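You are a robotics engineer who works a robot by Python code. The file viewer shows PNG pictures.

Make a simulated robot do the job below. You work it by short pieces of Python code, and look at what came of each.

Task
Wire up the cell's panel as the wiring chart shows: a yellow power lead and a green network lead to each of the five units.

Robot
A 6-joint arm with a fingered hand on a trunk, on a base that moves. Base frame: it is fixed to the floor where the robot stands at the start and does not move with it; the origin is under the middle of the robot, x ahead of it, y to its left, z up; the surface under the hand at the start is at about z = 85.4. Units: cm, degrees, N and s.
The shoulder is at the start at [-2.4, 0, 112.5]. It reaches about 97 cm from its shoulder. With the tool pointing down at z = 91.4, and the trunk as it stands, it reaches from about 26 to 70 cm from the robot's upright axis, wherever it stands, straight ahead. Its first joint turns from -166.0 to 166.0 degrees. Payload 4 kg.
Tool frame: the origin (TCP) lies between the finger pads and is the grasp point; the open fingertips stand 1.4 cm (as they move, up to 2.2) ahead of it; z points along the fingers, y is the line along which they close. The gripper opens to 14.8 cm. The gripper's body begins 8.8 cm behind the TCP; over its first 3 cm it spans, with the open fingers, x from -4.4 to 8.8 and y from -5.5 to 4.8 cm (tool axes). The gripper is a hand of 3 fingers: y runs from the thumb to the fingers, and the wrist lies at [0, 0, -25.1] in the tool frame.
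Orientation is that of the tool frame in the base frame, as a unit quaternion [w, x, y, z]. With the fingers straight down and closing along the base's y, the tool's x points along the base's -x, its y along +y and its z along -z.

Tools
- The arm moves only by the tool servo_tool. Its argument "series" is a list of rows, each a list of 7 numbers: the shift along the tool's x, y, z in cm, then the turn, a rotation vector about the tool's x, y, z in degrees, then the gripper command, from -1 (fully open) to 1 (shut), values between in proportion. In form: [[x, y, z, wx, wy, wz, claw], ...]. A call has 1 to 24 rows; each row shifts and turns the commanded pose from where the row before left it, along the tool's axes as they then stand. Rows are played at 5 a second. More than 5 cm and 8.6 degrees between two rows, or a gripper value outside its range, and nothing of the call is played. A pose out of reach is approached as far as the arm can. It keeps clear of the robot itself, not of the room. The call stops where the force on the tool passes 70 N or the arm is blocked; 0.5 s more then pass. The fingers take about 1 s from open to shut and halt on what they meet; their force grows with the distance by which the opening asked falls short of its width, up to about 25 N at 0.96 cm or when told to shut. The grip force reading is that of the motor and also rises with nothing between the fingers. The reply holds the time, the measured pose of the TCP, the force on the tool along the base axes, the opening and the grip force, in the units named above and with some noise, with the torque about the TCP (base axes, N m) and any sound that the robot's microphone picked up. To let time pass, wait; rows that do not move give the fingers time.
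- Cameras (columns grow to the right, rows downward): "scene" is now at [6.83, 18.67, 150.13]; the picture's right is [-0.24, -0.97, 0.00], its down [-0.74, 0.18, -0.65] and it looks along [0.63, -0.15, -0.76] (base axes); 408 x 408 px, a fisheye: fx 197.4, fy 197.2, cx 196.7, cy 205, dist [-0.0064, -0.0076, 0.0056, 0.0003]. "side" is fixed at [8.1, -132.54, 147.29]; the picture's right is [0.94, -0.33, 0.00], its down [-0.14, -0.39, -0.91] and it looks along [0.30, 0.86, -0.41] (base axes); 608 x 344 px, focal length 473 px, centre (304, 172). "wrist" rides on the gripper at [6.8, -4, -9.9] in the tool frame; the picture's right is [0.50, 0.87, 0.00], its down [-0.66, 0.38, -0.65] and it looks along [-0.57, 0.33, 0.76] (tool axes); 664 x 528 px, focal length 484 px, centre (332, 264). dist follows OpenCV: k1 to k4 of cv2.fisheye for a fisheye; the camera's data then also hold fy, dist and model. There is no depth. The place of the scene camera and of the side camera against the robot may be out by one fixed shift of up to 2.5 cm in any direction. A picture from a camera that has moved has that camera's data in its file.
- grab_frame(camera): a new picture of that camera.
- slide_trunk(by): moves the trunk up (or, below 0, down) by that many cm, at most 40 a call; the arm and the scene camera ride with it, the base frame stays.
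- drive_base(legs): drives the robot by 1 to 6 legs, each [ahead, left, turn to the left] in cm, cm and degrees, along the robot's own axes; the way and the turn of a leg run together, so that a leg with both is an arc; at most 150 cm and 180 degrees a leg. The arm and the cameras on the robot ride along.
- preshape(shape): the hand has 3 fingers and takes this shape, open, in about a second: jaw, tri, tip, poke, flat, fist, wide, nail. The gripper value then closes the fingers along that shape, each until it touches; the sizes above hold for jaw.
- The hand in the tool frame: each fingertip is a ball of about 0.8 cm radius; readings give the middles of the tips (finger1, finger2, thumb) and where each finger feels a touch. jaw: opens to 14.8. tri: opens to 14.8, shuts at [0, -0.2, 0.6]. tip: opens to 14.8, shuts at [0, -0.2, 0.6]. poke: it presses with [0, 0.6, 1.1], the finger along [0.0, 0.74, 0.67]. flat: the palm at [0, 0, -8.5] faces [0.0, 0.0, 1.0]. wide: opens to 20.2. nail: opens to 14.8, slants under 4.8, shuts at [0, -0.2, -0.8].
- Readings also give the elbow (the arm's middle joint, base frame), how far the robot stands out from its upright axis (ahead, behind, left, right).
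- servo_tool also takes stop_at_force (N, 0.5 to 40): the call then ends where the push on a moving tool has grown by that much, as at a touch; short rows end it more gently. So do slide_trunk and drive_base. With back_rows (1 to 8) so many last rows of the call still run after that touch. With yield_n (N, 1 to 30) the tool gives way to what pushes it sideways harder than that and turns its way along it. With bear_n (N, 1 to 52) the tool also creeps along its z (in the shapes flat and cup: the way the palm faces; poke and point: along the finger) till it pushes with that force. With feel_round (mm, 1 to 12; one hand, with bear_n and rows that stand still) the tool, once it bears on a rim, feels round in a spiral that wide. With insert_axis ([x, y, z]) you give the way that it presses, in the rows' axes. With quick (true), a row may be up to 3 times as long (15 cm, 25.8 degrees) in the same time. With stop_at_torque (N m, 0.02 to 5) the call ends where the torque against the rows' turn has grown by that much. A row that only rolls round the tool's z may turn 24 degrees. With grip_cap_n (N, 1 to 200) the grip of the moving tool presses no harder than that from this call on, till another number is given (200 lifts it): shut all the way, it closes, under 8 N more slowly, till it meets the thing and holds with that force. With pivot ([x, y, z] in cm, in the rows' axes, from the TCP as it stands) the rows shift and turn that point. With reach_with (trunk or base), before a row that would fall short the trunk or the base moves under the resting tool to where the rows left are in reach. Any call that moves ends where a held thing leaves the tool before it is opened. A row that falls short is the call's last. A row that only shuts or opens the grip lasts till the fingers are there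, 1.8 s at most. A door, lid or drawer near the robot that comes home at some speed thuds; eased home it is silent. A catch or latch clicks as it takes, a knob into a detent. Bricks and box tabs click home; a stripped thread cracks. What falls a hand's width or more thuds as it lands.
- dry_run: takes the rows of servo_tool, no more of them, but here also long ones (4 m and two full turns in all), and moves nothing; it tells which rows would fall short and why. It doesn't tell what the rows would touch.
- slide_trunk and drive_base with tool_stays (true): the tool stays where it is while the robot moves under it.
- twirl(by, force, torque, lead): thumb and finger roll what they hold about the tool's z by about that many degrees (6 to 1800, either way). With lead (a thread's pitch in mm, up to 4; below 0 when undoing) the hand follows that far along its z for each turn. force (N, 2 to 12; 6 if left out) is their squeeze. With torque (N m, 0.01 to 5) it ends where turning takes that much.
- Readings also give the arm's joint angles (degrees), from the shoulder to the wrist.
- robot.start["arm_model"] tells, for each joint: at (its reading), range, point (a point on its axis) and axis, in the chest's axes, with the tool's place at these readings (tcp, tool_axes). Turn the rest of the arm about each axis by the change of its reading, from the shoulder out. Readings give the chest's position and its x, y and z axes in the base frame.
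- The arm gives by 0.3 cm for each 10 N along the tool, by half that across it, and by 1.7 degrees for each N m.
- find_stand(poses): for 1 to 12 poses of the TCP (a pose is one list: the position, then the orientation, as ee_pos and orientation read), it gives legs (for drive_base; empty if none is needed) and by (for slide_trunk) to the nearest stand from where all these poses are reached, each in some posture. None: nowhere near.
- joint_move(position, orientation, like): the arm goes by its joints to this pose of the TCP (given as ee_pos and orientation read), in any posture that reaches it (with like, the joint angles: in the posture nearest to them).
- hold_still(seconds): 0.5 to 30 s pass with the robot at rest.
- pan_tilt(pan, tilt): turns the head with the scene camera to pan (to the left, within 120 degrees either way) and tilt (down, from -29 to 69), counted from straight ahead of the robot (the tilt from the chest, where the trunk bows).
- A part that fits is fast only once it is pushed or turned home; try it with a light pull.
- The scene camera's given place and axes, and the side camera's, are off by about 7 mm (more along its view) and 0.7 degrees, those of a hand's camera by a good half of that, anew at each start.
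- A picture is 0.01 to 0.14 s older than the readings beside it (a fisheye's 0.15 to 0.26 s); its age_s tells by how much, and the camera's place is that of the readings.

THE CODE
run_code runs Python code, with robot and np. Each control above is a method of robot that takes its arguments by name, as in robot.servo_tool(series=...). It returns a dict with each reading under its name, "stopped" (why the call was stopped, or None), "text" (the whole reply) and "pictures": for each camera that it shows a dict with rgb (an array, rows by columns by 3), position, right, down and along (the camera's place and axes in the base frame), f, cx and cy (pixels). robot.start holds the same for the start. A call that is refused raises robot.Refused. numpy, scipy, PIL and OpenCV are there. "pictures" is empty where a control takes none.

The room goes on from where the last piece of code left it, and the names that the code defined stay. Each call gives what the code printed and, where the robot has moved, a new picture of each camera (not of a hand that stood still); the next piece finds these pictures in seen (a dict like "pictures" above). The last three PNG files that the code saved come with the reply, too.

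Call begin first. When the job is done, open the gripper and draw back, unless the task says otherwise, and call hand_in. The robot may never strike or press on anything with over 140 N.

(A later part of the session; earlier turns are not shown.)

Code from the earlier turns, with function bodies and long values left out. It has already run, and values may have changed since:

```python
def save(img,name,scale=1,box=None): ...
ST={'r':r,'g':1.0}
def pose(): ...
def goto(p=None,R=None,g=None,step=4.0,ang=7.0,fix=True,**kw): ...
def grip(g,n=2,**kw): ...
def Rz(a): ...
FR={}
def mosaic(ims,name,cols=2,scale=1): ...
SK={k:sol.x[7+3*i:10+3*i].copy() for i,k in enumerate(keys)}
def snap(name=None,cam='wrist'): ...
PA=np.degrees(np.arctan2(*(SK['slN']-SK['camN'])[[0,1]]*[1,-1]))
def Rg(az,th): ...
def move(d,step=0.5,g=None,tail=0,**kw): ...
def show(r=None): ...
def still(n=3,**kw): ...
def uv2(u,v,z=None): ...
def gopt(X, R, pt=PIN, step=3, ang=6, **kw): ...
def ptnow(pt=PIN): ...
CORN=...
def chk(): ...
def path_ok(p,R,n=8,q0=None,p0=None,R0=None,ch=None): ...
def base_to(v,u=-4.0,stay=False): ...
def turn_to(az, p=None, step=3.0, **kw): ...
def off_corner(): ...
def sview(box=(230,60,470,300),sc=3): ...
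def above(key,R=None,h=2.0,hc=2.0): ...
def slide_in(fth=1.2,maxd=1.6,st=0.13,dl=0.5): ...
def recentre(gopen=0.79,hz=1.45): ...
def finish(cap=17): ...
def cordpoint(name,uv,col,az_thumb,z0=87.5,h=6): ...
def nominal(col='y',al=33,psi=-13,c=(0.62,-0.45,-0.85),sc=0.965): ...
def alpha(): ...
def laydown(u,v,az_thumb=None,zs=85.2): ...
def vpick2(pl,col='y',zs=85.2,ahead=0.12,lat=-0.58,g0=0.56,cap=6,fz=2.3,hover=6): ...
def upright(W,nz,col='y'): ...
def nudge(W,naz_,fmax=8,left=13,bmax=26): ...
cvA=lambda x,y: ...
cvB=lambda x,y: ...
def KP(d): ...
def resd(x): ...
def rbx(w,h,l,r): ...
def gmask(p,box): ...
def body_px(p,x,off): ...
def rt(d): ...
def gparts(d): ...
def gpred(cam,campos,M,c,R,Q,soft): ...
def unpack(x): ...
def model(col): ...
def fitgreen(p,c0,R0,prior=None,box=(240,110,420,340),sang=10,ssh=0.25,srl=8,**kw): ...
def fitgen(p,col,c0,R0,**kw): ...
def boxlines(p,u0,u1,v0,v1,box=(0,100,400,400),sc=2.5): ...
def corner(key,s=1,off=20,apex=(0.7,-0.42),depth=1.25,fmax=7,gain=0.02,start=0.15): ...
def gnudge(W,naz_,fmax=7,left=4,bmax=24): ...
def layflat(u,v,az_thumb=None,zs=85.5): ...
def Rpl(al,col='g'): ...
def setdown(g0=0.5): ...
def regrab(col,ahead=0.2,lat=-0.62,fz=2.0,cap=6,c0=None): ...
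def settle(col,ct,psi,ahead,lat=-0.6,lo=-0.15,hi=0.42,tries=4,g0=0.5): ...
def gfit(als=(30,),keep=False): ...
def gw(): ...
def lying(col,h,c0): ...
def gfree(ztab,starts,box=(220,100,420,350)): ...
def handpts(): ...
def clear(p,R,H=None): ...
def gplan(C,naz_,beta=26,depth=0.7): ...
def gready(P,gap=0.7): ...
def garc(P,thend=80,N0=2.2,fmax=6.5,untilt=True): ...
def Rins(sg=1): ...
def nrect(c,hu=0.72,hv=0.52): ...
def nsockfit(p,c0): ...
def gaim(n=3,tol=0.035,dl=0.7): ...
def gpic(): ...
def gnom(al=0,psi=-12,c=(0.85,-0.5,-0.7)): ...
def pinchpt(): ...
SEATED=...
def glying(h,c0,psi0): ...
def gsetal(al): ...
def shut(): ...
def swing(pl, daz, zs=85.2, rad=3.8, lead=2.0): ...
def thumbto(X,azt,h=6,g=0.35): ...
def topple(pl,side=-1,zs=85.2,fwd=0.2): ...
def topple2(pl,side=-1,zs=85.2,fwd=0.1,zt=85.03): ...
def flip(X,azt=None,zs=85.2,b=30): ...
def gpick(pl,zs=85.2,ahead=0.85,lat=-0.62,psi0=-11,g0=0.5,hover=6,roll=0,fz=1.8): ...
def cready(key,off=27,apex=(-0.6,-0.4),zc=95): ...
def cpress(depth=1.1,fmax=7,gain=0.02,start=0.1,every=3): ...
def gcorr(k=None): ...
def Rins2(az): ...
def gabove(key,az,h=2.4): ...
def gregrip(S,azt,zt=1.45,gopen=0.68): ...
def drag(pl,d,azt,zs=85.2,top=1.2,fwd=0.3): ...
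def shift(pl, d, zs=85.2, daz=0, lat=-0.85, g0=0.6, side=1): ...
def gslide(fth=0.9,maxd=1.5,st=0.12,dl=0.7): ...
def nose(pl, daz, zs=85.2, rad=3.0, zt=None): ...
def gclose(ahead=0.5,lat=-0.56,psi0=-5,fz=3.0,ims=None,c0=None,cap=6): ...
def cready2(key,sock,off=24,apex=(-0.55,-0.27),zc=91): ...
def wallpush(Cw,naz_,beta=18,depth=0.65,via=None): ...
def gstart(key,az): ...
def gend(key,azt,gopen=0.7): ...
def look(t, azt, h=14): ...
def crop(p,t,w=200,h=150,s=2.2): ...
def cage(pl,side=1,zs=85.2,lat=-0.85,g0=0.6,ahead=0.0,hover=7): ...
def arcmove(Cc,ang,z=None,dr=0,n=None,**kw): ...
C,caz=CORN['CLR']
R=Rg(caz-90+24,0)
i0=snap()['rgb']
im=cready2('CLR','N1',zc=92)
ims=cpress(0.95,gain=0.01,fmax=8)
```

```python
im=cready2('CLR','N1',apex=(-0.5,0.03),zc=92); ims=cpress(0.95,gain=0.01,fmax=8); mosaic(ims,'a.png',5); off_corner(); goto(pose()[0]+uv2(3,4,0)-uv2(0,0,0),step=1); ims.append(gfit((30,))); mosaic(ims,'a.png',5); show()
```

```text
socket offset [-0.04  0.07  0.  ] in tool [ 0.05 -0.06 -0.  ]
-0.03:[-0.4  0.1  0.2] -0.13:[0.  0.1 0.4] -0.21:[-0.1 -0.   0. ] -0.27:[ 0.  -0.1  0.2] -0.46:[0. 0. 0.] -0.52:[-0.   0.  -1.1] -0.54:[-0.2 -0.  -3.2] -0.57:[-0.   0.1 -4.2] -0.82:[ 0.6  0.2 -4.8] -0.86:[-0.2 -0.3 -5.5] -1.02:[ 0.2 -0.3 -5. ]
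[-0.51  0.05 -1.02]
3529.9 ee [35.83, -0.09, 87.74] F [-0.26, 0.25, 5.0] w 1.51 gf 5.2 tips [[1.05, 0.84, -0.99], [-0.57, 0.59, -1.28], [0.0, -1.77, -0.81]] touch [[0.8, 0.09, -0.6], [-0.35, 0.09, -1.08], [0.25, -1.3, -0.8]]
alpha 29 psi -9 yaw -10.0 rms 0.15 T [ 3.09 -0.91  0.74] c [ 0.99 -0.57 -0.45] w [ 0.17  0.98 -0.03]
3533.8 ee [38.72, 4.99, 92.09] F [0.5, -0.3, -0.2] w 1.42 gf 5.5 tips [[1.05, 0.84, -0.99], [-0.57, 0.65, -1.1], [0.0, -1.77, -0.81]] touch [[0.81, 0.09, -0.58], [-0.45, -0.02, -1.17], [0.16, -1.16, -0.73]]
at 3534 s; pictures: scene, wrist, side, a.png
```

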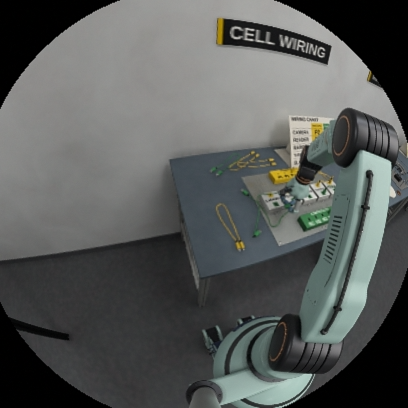

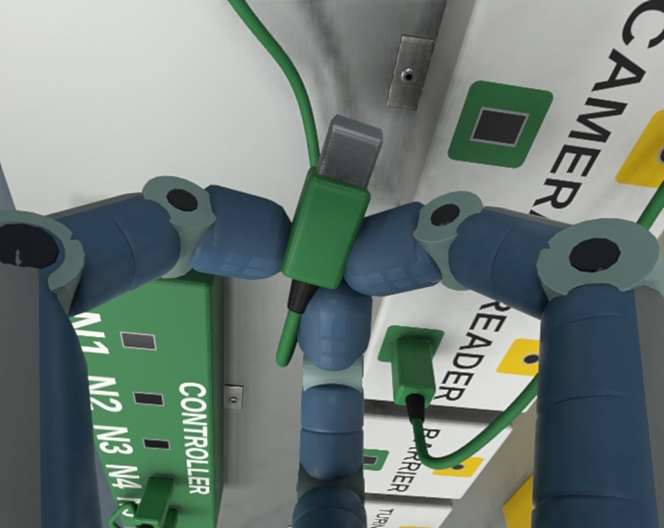

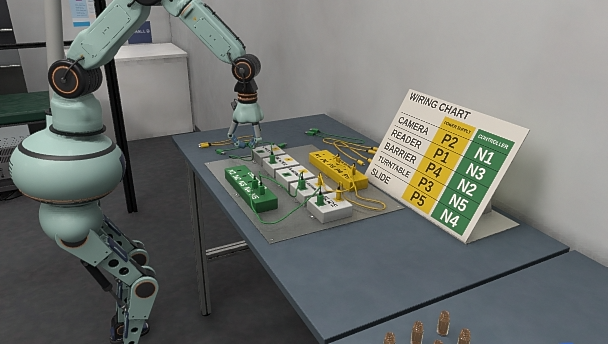

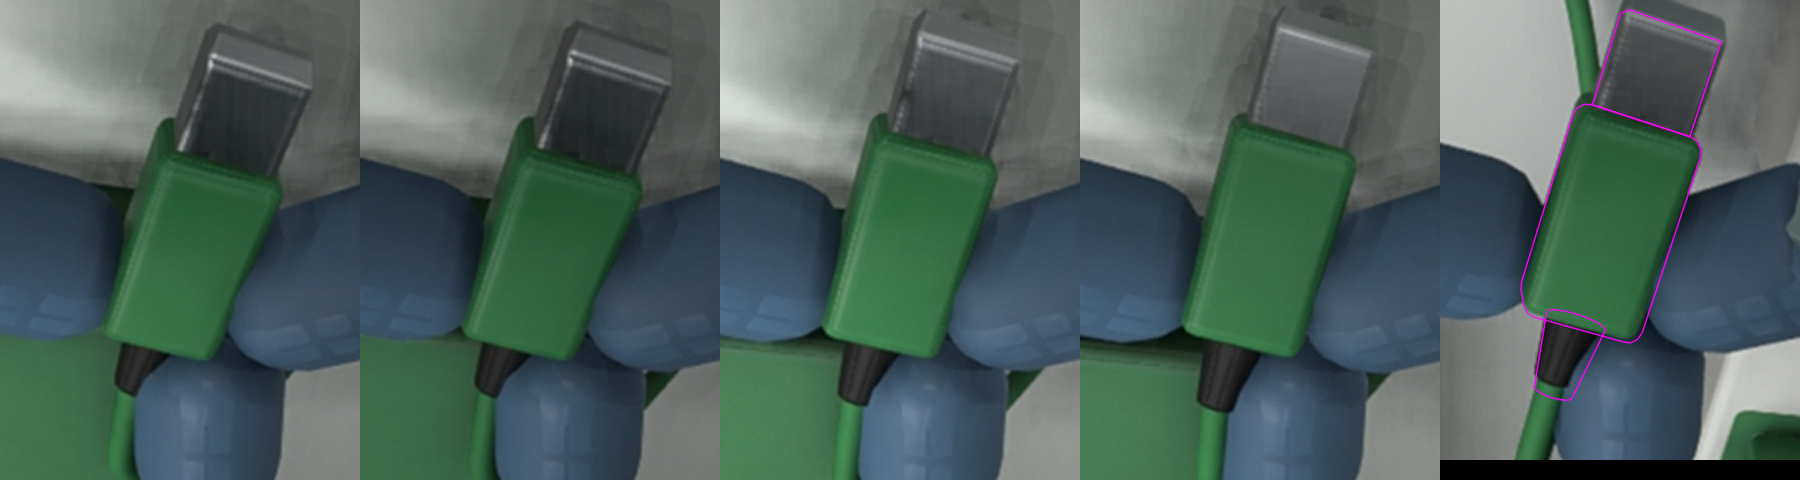

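```python
turn_to(80,uv2(33,2,93),step=1.5); chk(); i0=snap()['rgb']; turn_to(0,uv2(30,0,93),step=1.5); chk(); i1=snap()['rgb']; mosaic([i0,i1],'b.png',2); gfit((30,),keep=True)
wallpush(uv2(29.8,-5.42,88.76),PA-90,beta=18)
```

```text
alpha 29 psi -9 yaw -9.2 rms 0.15 T [ 3.06 -0.87  0.77] c [ 0.97 -0.54 -0.42] w [ 0.16  0.99 -0.01]
clear (np.float64(0.9636777561330945), 'ctl2') th0 40 thumb -2
goto err 0.31086130180875754 0.5801717253093117
f0 [-0.14 -0.02 -0.01] None
alpha 20 psi -10 yaw -11.9 rms 0.16 T [ 3.39 -1.03  0.23] c [ 1.14 -0.62 -0.58] w [ 0.21  0.98 -0.07]
Traceback (most recent call last):
  File "code292", line 2, in <module>
    wallpush(uv2(29.8,-5.42,88.76),PA-90,beta=18)
    ~~~~~~~~^^^^^^^^^^^^^^^^^^^^^^^^^^^^^^^^^^^^^
  File "code272", line 8, in wallpush
    if F['rms']<0.25 and (np.degrees(np.arcsin(F['R'][2,2]))<19 or np.linalg.norm(F['tip']-F0['tip'])>0.55): raise Lost('plug moved')
                                                                                                             ^^^^^^^^^^^^^^^^^^^^^^^^
Lost: plug moved
at 3546 s; pictures: scene, wrist, side, b.png, a.png
```

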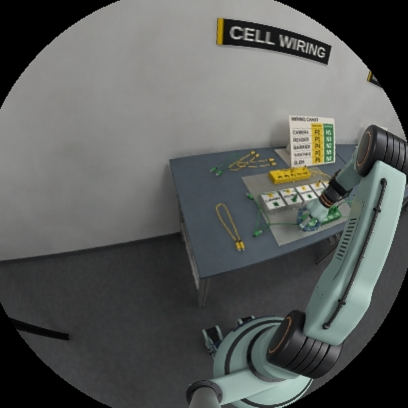

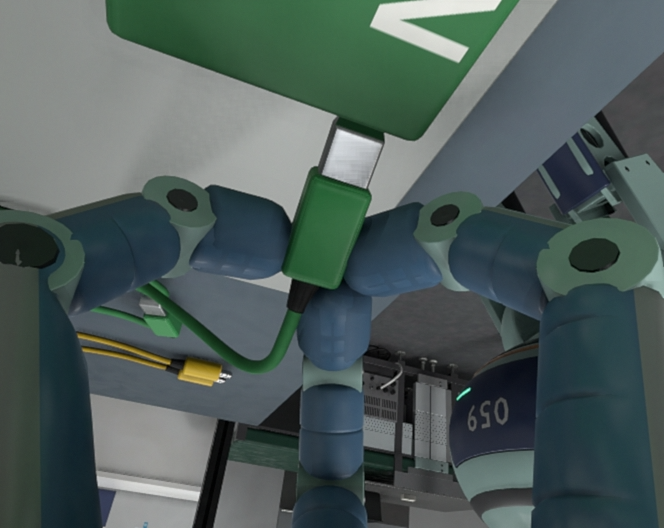

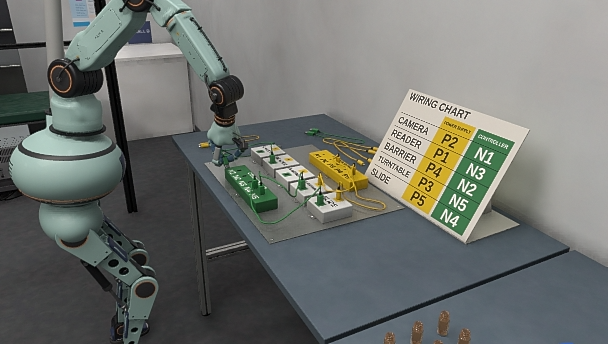

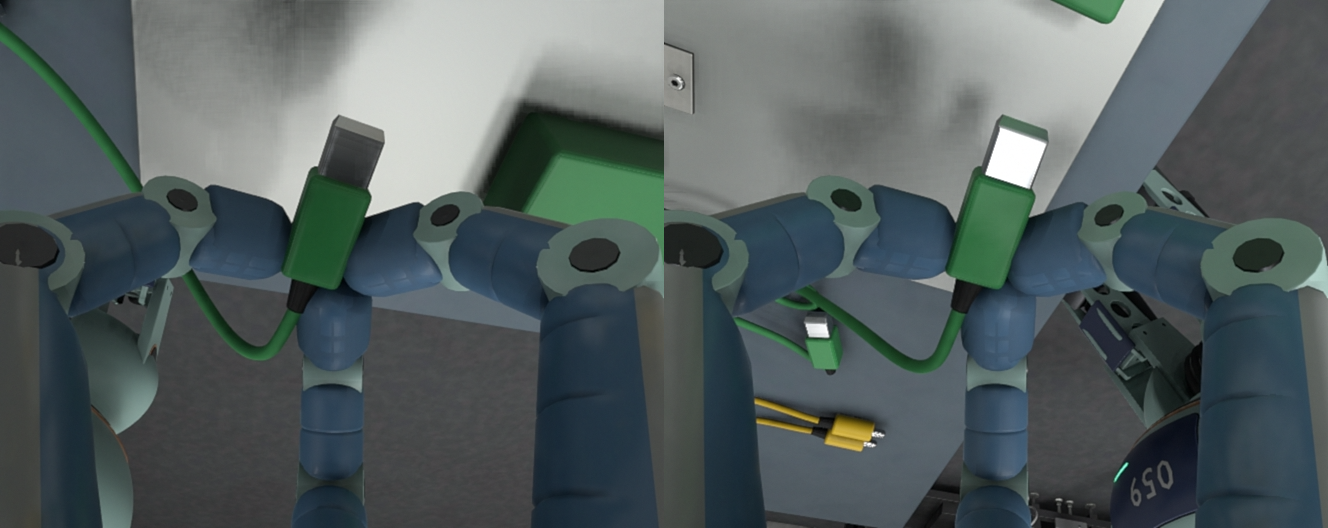

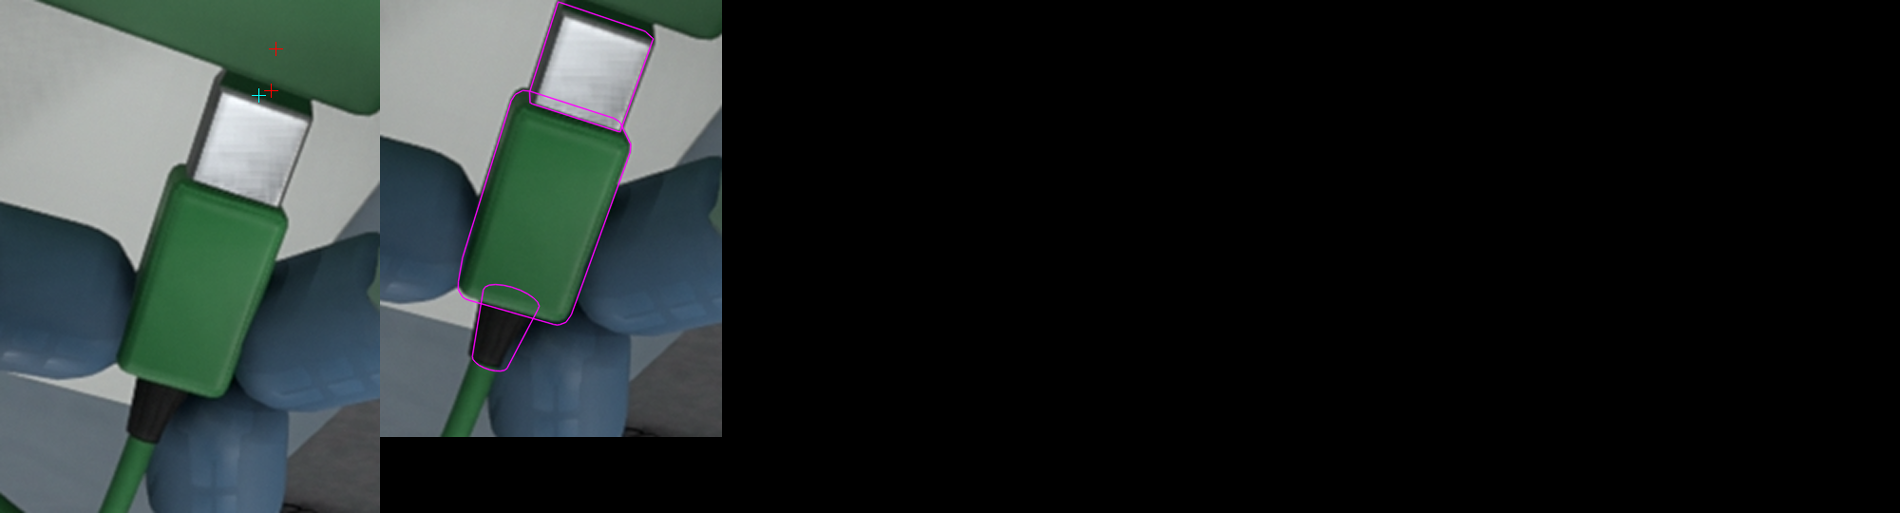

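```python
def setF(T,c,w):
    T,c,w=map(lambda x:np.array(x,float),(T,c,w)); a=(T-c)/np.linalg.norm(T-c); w=w-a*(w@a); w/=np.linalg.norm(w)
    R=np.stack([w,np.cross(a,w),a],1)
    if ST['roll']: R=R@Rz(-90)
    F=dict(ST['F']); F['x']=np.r_[c,0,0,0]; F['R']=R; F['tip']=T; ST['F']=F; ST['T']=T.copy(); ST['pc']=c
setF([3.06,-0.87,0.77],[0.97,-0.54,-0.42],[0.16,0.99,-0.01]); print(gw())
P=gplan(uv2(29.8,-5.42,88.76),PA-90,beta=18,depth=0.65); print(P['th0'],P['GP'](P['th0'])-P['n']*0.7,ptnow(P['G']))
P['f0']=still(3); ims=garc(P,fmax=4.5); mosaic(ims,'a.png',4)
```

```text
[ 0.16  0.99 -0.01]
39.96490648831376 [29.86  1.59 90.06] [29.79  1.58 90.07]
contact after 0.19 [ 0.2  1.1 -0.1]
41:1.1,0.3,-0.1(-0.13) 49:1.4,0.2,-0.4(-0.17) 50:1.0,-0.4,-0.2(-0.05) 49:1.3,-0.2,0.2(0.29) 54:1.5,-0.4,-0.3(0.04) 58:0.8,-0.3,-0.1(0.09) 63:1.1,0.0,-0.3(-0.03) 63:0.3,-0.1,-0.5(0.10) 68:0.7,-0.4,-0.1(0.03) 72:1.0,-0.4,0.1(-0.03) 76:1.1,-0.1,-0.3(0.19) 78:0.7,-0.2,-0.2(0.12) 80:0.9,0.1,0.0(0.02)
3560.2 ee [29.66, 0.32, 90.62] F [0.05, 1.17, 0.22] w 1.27 gf 3.6 tips [[1.05, 0.81, -0.83], [-0.74, 0.43, -0.96], [-0.01, -1.69, -0.84]] touch [[0.98, 0.24, -0.86], [-0.28, 0.4, -0.52], [0.31, -1.23, -0.5]]
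14:0.7,-0.1,-0.4 11:0.5,0.2,0.3 7:0.8,-0.1,-0.4 4:0.8,-0.3,-0.1 0:1.7,0.2,0.7
3570.6 ee [29.59, 1.24, 92.94] F [-0.11, -0.13, -0.47] w 1.17 gf 5.3 tips [[1.12, 0.99, -0.8], [-0.59, 0.51, -0.92], [-0.01, -1.6, -0.77]] touch [[0.88, 0.34, -0.45], [-0.13, 0.24, -0.46], [0.29, -1.05, -0.46]]
alpha 50 psi -29 yaw -32.0 rms 0.30 T [ 2.17 -1.23  2.66] c [ 0.82 -0.47  0.78] w [ 0.53  0.85 -0.04]
at 3571 s; pictures: scene, wrist, side, a.png
```

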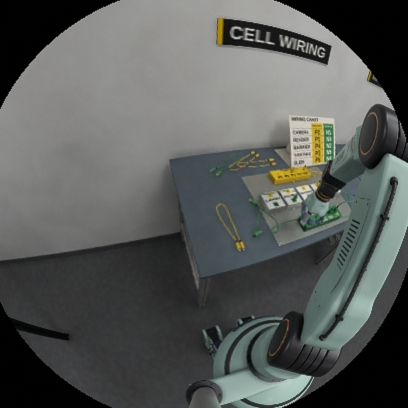

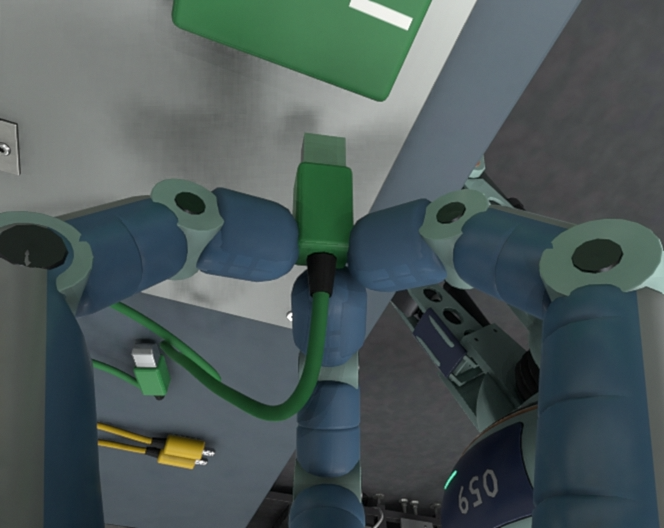

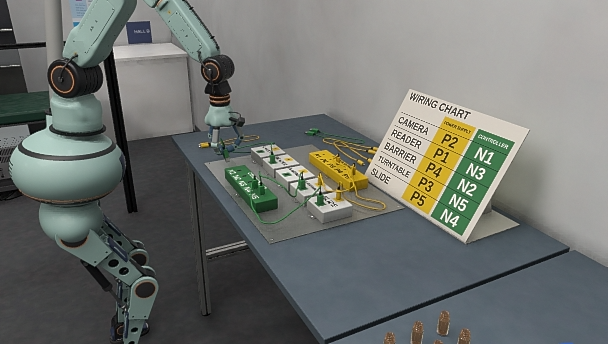

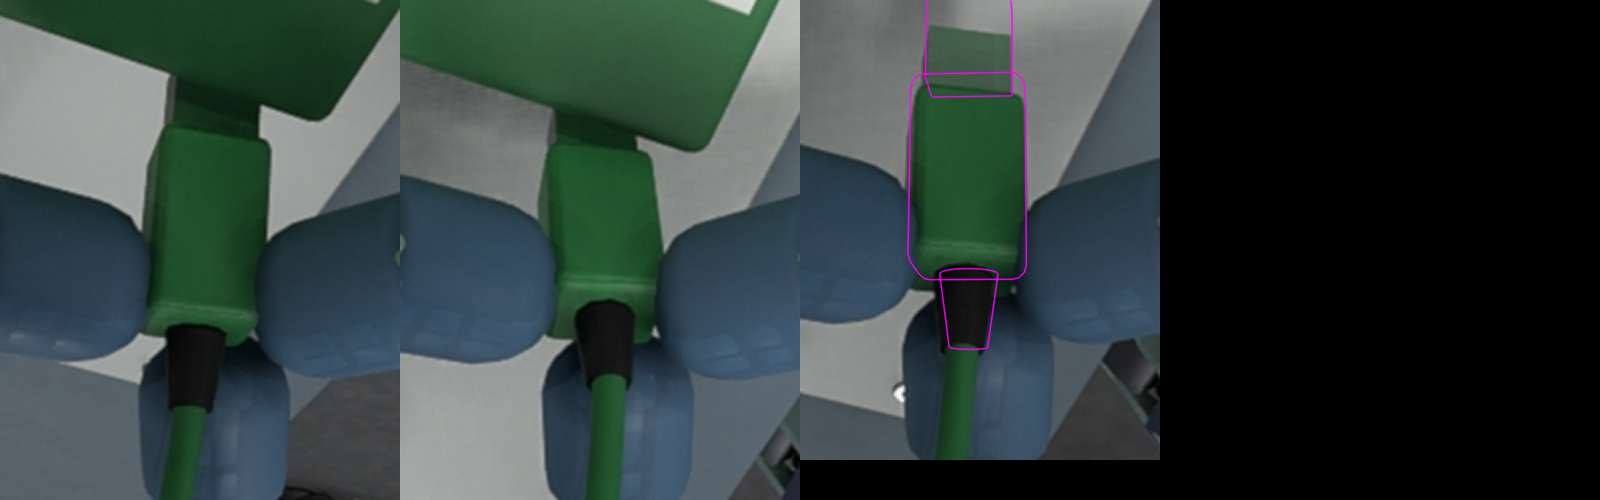

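```python
move([0,0,1.5],0.8); base_to(20,stay=True); chk(); goto(uv2(40,3,95),step=1.2); chk(); still(2); im=gfit((75,88)); mosaic([im,FR['n1']['rgb'],sview((180,90,320,200),4)],'a.png',3); show()
```

```text
base None [-3.58 20.  ] 7.7 [29.49, 1.44, 94.43]
alpha 63 psi -28 yaw -23.6 rms 0.14 T [ 1.65 -1.    2.88] c [ 0.69 -0.49  0.71] w [0.4  0.92 0.04]
3577.0 ee [39.17, 8.14, 94.89] F [-0.15, -0.01, 0.02] w 1.17 gf 5.1 tips [[1.12, 0.99, -0.8], [-0.57, 0.39, -1.02], [-0.05, -1.62, -0.84]] touch [[0.93, 0.23, -0.41], [0.12, 0.41, -0.43], [0.22, -1.2, -0.41]]
at 3577 s; pictures: scene, wrist, side, a.png
```

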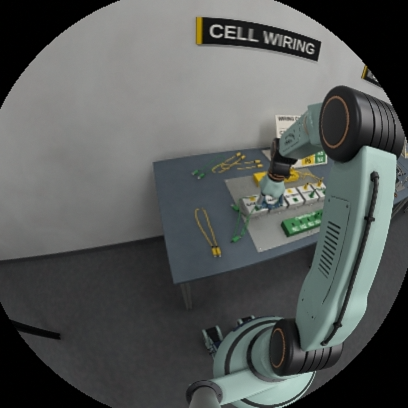

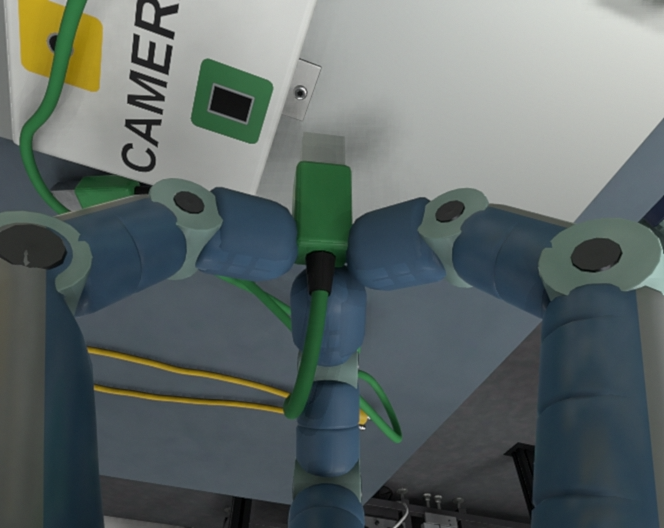

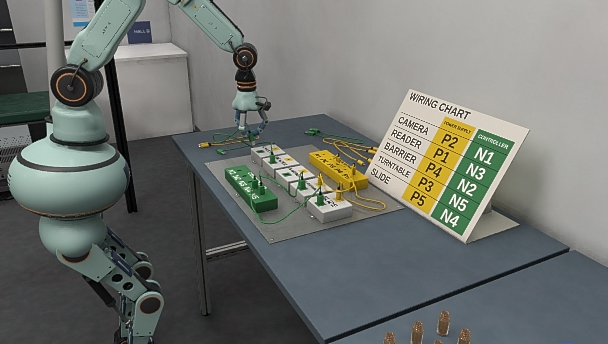

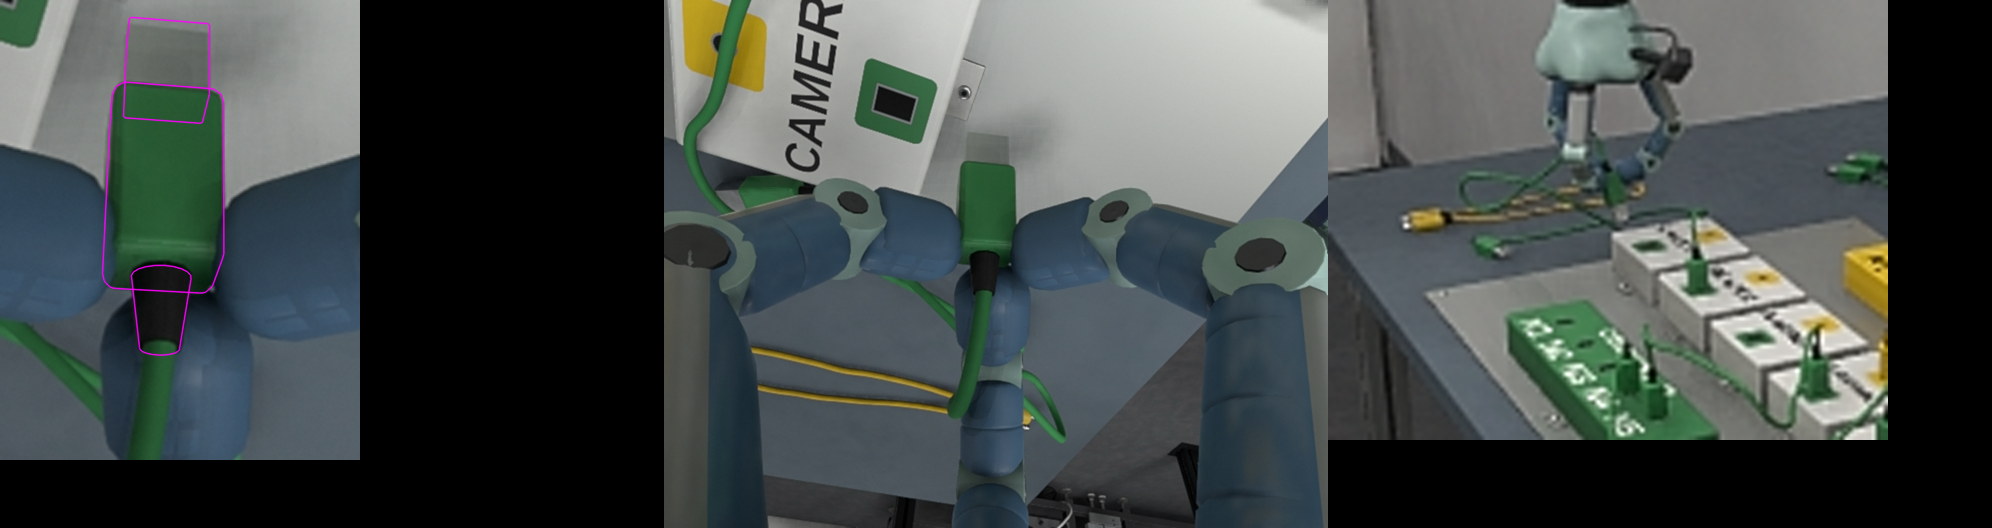

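```python
gcorr(); R,azt=Rins2(-15); T=ST['T']; print(azt,np.degrees(np.arccos(-R[2,2])),clear(SK['baN']-R@T-[0,0,1.7],R))
print(path_ok(SK['baN']-R@T+[0,0,3],R,n=6)); print(path_ok(SK['baN']-R@T-[0,0,1.5],R,n=6)); print(path_ok(SK['baN']+[0,0,1],Rg(PA-7,0),n=6))
```

```text
k 0.970 [ 1.82 -1.09  2.5 ]
-12.808151320762162 26.660091837780666 (np.float64(1.0473589878178928), 'ba21')
(np.float64(11.971709989090328), array([ 44.19,  61.35,   0.  ,  40.48,  22.08,  93.86, 155.67]), np.float64(18.52981941228093))
(np.float64(12.110901435323967), array([ 43.86,  64.54,   0.  ,  41.47,  22.12,  89.87, 154.4 ]), np.float64(18.34582665435037))
(np.float64(9.83757484725993), array([ 37.57,  47.54,   0.  ,  72.16,   5.6 ,  54.48, 146.57]), np.float64(7.485441919548194))
at 3577 s; pictures: none, as the robot has not moved
```

```python
goto(uv2(37.5,0,96.5),step=1.5); goto(uv2(38,-14,96.5),Rg(-8,0),step=1.5); chk(); i0=snap()['rgb']
R,azt=Rins2(-15); gopt(SK['baN']+[0,0,4.5],R,ST['T'],step=1.2,ang=5); chk(); still(2); i1=gfit((63,),keep=True); mosaic([i0,FR['n1']['rgb'],i1],'a.png',3); show()
```

```text
goto err 0.32384247856542464 0.1691815814666658
alpha 62 psi -31 yaw -18.8 rms 0.20 T [ 1.63 -1.08  2.93] c [ 0.63 -0.5   0.79] w [0.32 0.94 0.11]
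3582.8 ee [45.3, -11.11, 96.48] F [-0.11, 0.02, -0.25] w 1.16 gf 4.9 tips [[1.12, 0.99, -0.8], [-0.57, 0.39, -1.02], [-0.05, -1.62, -0.84]] touch [[0.85, 0.23, -0.35], [0.03, 0.24, -0.52], [0.31, -1.27, -0.52]]
at 3583 s; pictures: scene, wrist, side, a.png
```

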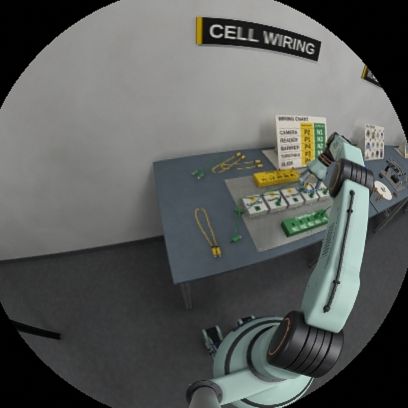

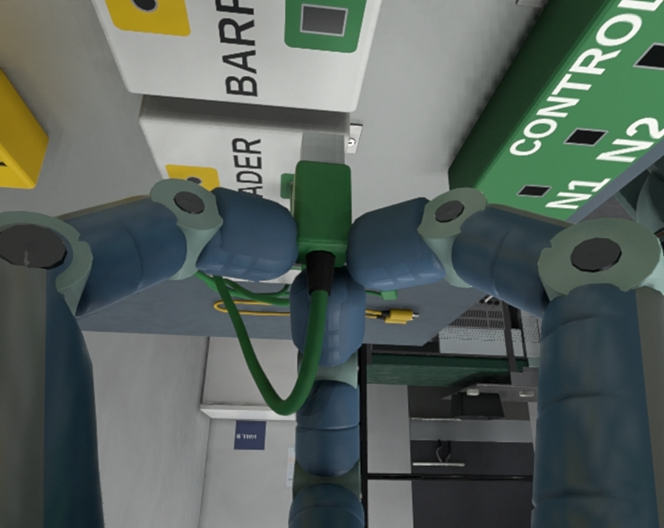

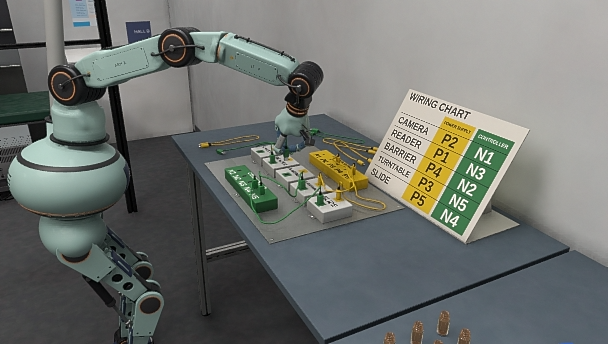

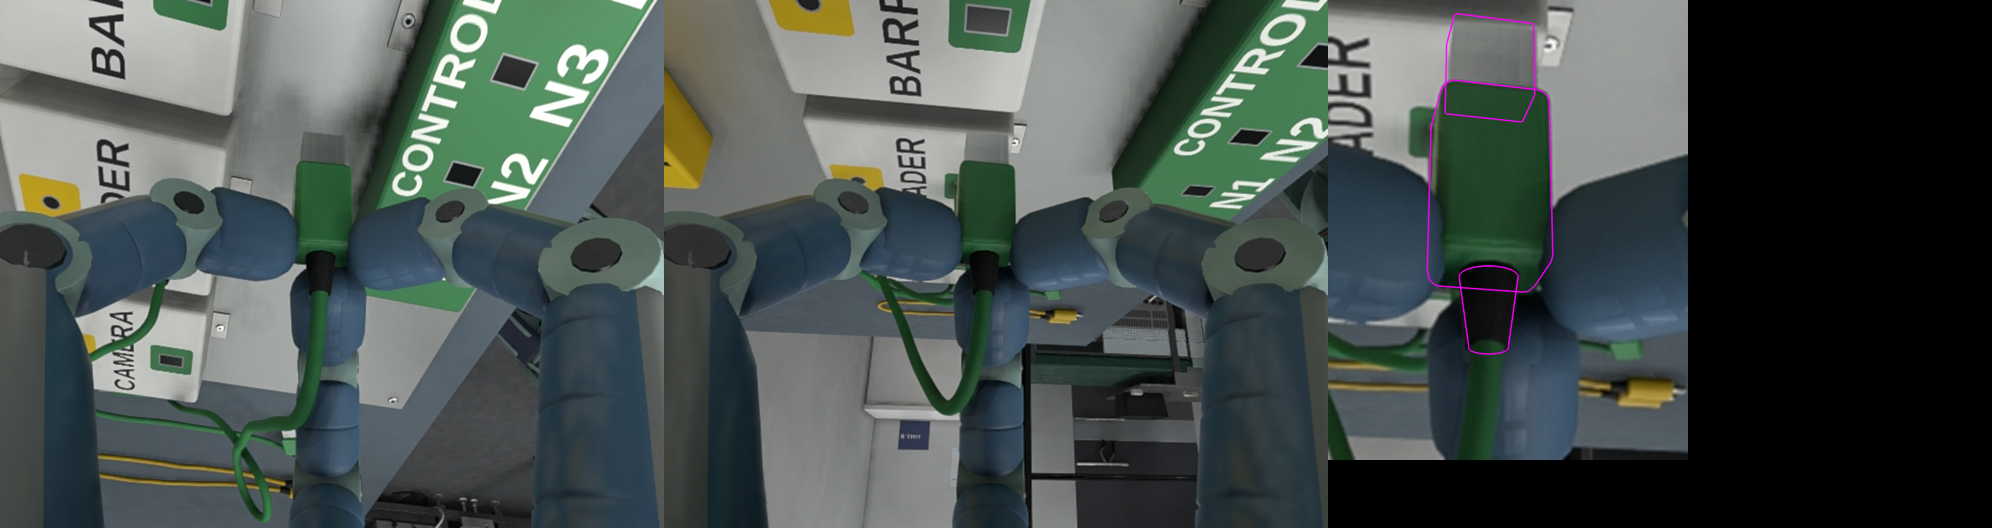

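```python
setF([1.65,-1.0,2.88],[0.69,-0.49,0.71],[0.4,0.92,0.04]); gstart('baN',-15)
```

```text
k 0.970 [ 1.82 -1.09  2.5 ]
thumb -13 tilt 27 (np.float64(1.0475226689256858), 'ba21')
socket off [-0.07  0.05  0.  ]
aim err [0.14 0.28] fit 0.12
aim err [-0.04 -0.05] fit 0.13
aim err [0.02 0.03] fit 0.10
aim err [0.03 0.01] fit 0.15
0.21 [ 0.  -0.2  0.1]; 0.24 [-0.3 -0.4  0.7]; 0.17 [-0.  -0.4  1. ]
0.01 [-0.2 -0.5  2.9]; -0.02 [-0.2  0.1  3.6]
3598.2 ee [45.29, -11.23, 91.92] F [-0.35, 0.16, 3.27] w 1.18 gf 4.9 tips [[1.12, 0.99, -0.8], [-0.57, 0.39, -1.02], [-0.05, -1.62, -0.84]] touch [[0.89, 0.21, -0.34], [0.03, 0.2, -0.59], [0.35, -1.18, -0.44]]
-0.07 [0.4 0.1 4.1]; -0.15 [0.2 0.  4.7]; -0.37 [ 0.1 -0.2  3.3]; -0.42 [-0.1  0.2  4.1]; -0.49 [0.  0.2 5.8]; -0.50 [-0.1  0.3  6.7]
3604.3 ee [45.46, -11.17, 91.44] F [-0.2, 0.37, 6.4] w 1.1 gf 10.1 tips [[1.12, 0.99, -0.8], [-0.5, 0.4, -0.99], [-0.07, -1.57, -0.84]] touch [[0.94, 0.31, -0.19], [-0.04, 0.29, -0.54], [0.46, -1.23, -0.33]]
at 3604 s; pictures: scene, wrist, side, a.png
```

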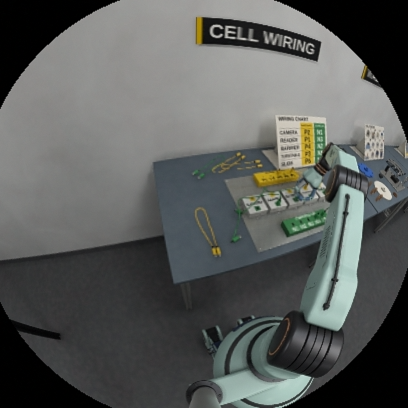

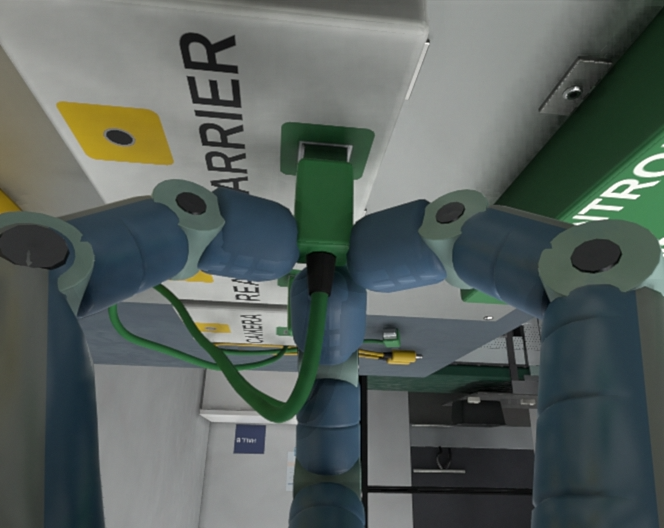

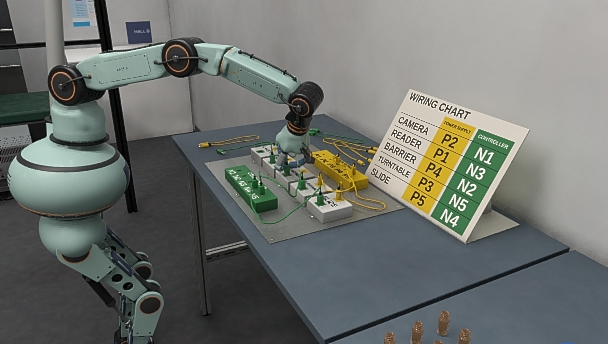

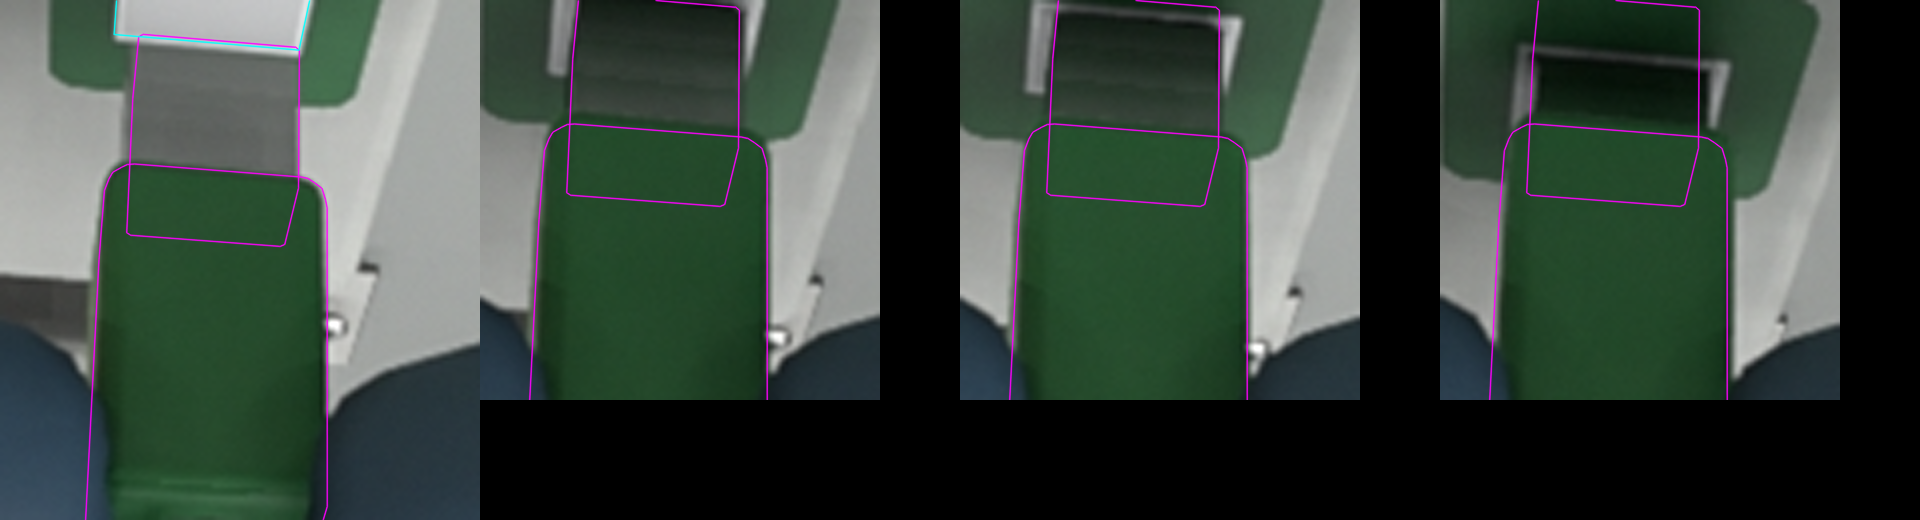

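```python
gend('baN',PA,gopen=0.66); print(SEATED)
```

```text
3613.6 ee [45.66, -11.92, 90.22] F [0.09, 0.01, 0.12] w 1.43 gf 4.1 tips [[1.21, 0.71, -0.81], [-1.2, 0.78, -0.87], [0.01, -1.44, -0.99]] touch [[0.71, 0.82, -0.77], [-0.62, 0.67, -0.83], [0.06, -0.77, -0.8]]
centre (array([-0.02, -0.02]), np.float64(1.4252524389682693))
1.28 [0.9 0.1 2.2] d0.2; 1.26 [0.4 0.3 4.5] d0.1; 1.31 [-0.1  0.4  6.3] d0.2; 1.26 [-0.2  0.   8. ] d0.2; 1.37 [-0.1  1.8 10.1] d0.2; 1.35 [-0.4  1.  10.2] d0.2; 1.11 [-1.   0.5 12.1] d0.2; 0.99 [-0.9  1.  13.4] d0.2; 0.97 [-1.1  0.4 14. ] d0.2; 0.88 [ 1.1 -0.6 16.2] d0.2; 0.92 [ 1.3  0.3 17.4] d0.2; 0.56 [-0.6 -2.  13.9] d0.2['heard: snap']; 0.56 [-1.1  0.1 14.1] d0.2
3627.3 ee [45.49, -11.86, 89.32] F [-1.08, 0.06, 14.1] w 1.49 gf 16.6 tips [[1.16, 0.8, -1.01], [-1.24, 0.68, -1.09], [0.05, -1.37, -0.93]] touch [[0.7, 0.76, -0.52], [-0.57, 0.73, -0.45], [0.01, -0.83, -0.37]]
snap True
pull 1.00 [-0.45  0.37 -3.54]
3642.3 ee [45.68, -11.77, 96.13] F [0.39, 0.76, 0.44] w 2.52 gf 0.0 tips [[1.82, 1.02, -0.84], [-1.86, 1.07, -0.75], [-0.06, -2.08, -0.86]] touch None
pull ok True
['slP', 'P5', 'ttP', 'P3', 'ttN', 'N5', 'slN', 'N4', 'rdN', 'baN']
at 3646 s; pictures: scene, wrist, side, b.png
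```

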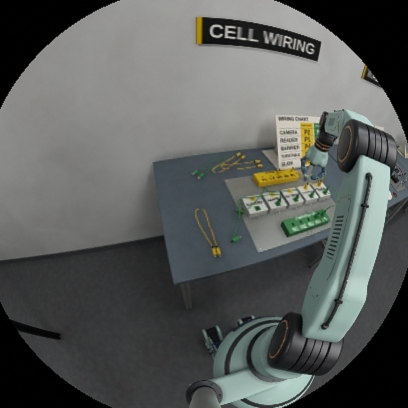

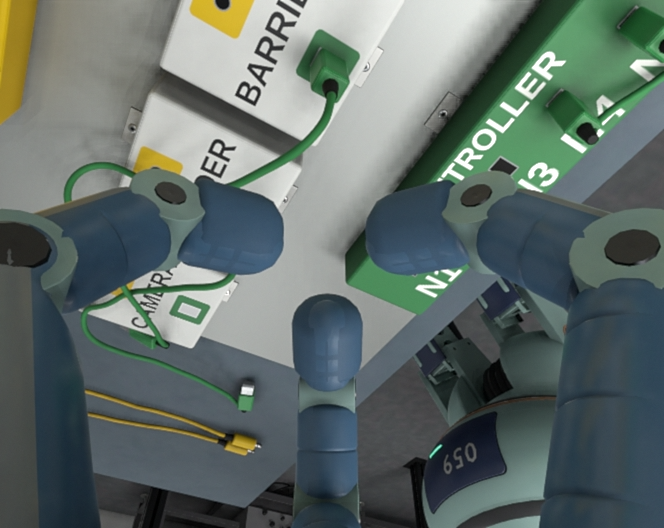

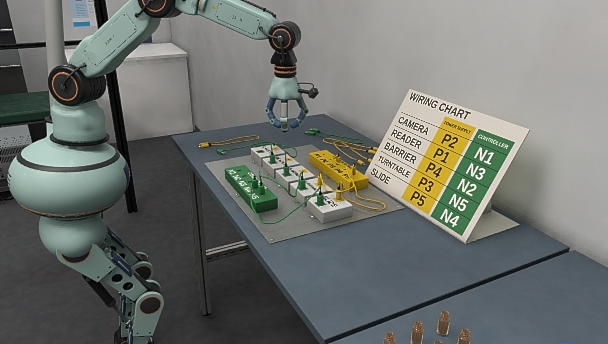

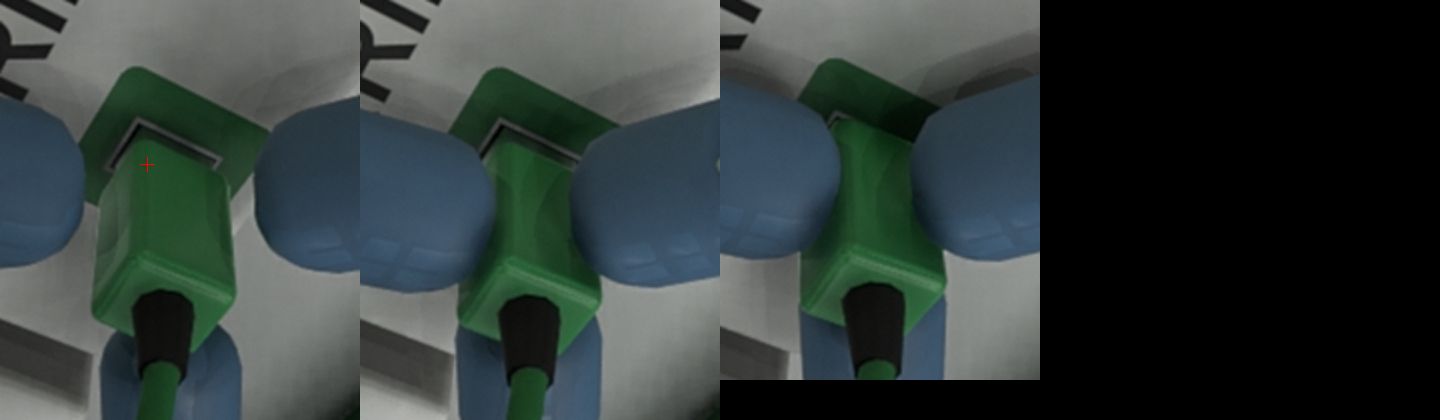

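```python
grip(-0.3,4); p=look(uv2(45,1,88),60,h=15); FR['v1']=p; i0=p['rgb']; p=look(uv2(44,3,88),150,h=14); FR['v2']=p; mosaic([i0,p['rgb']],'a.png',2,1.45); save(sview((190,120,330,210),8),'b.png')
```

```text
at 3653 s; pictures: scene, wrist, side, a.png, b.png
```

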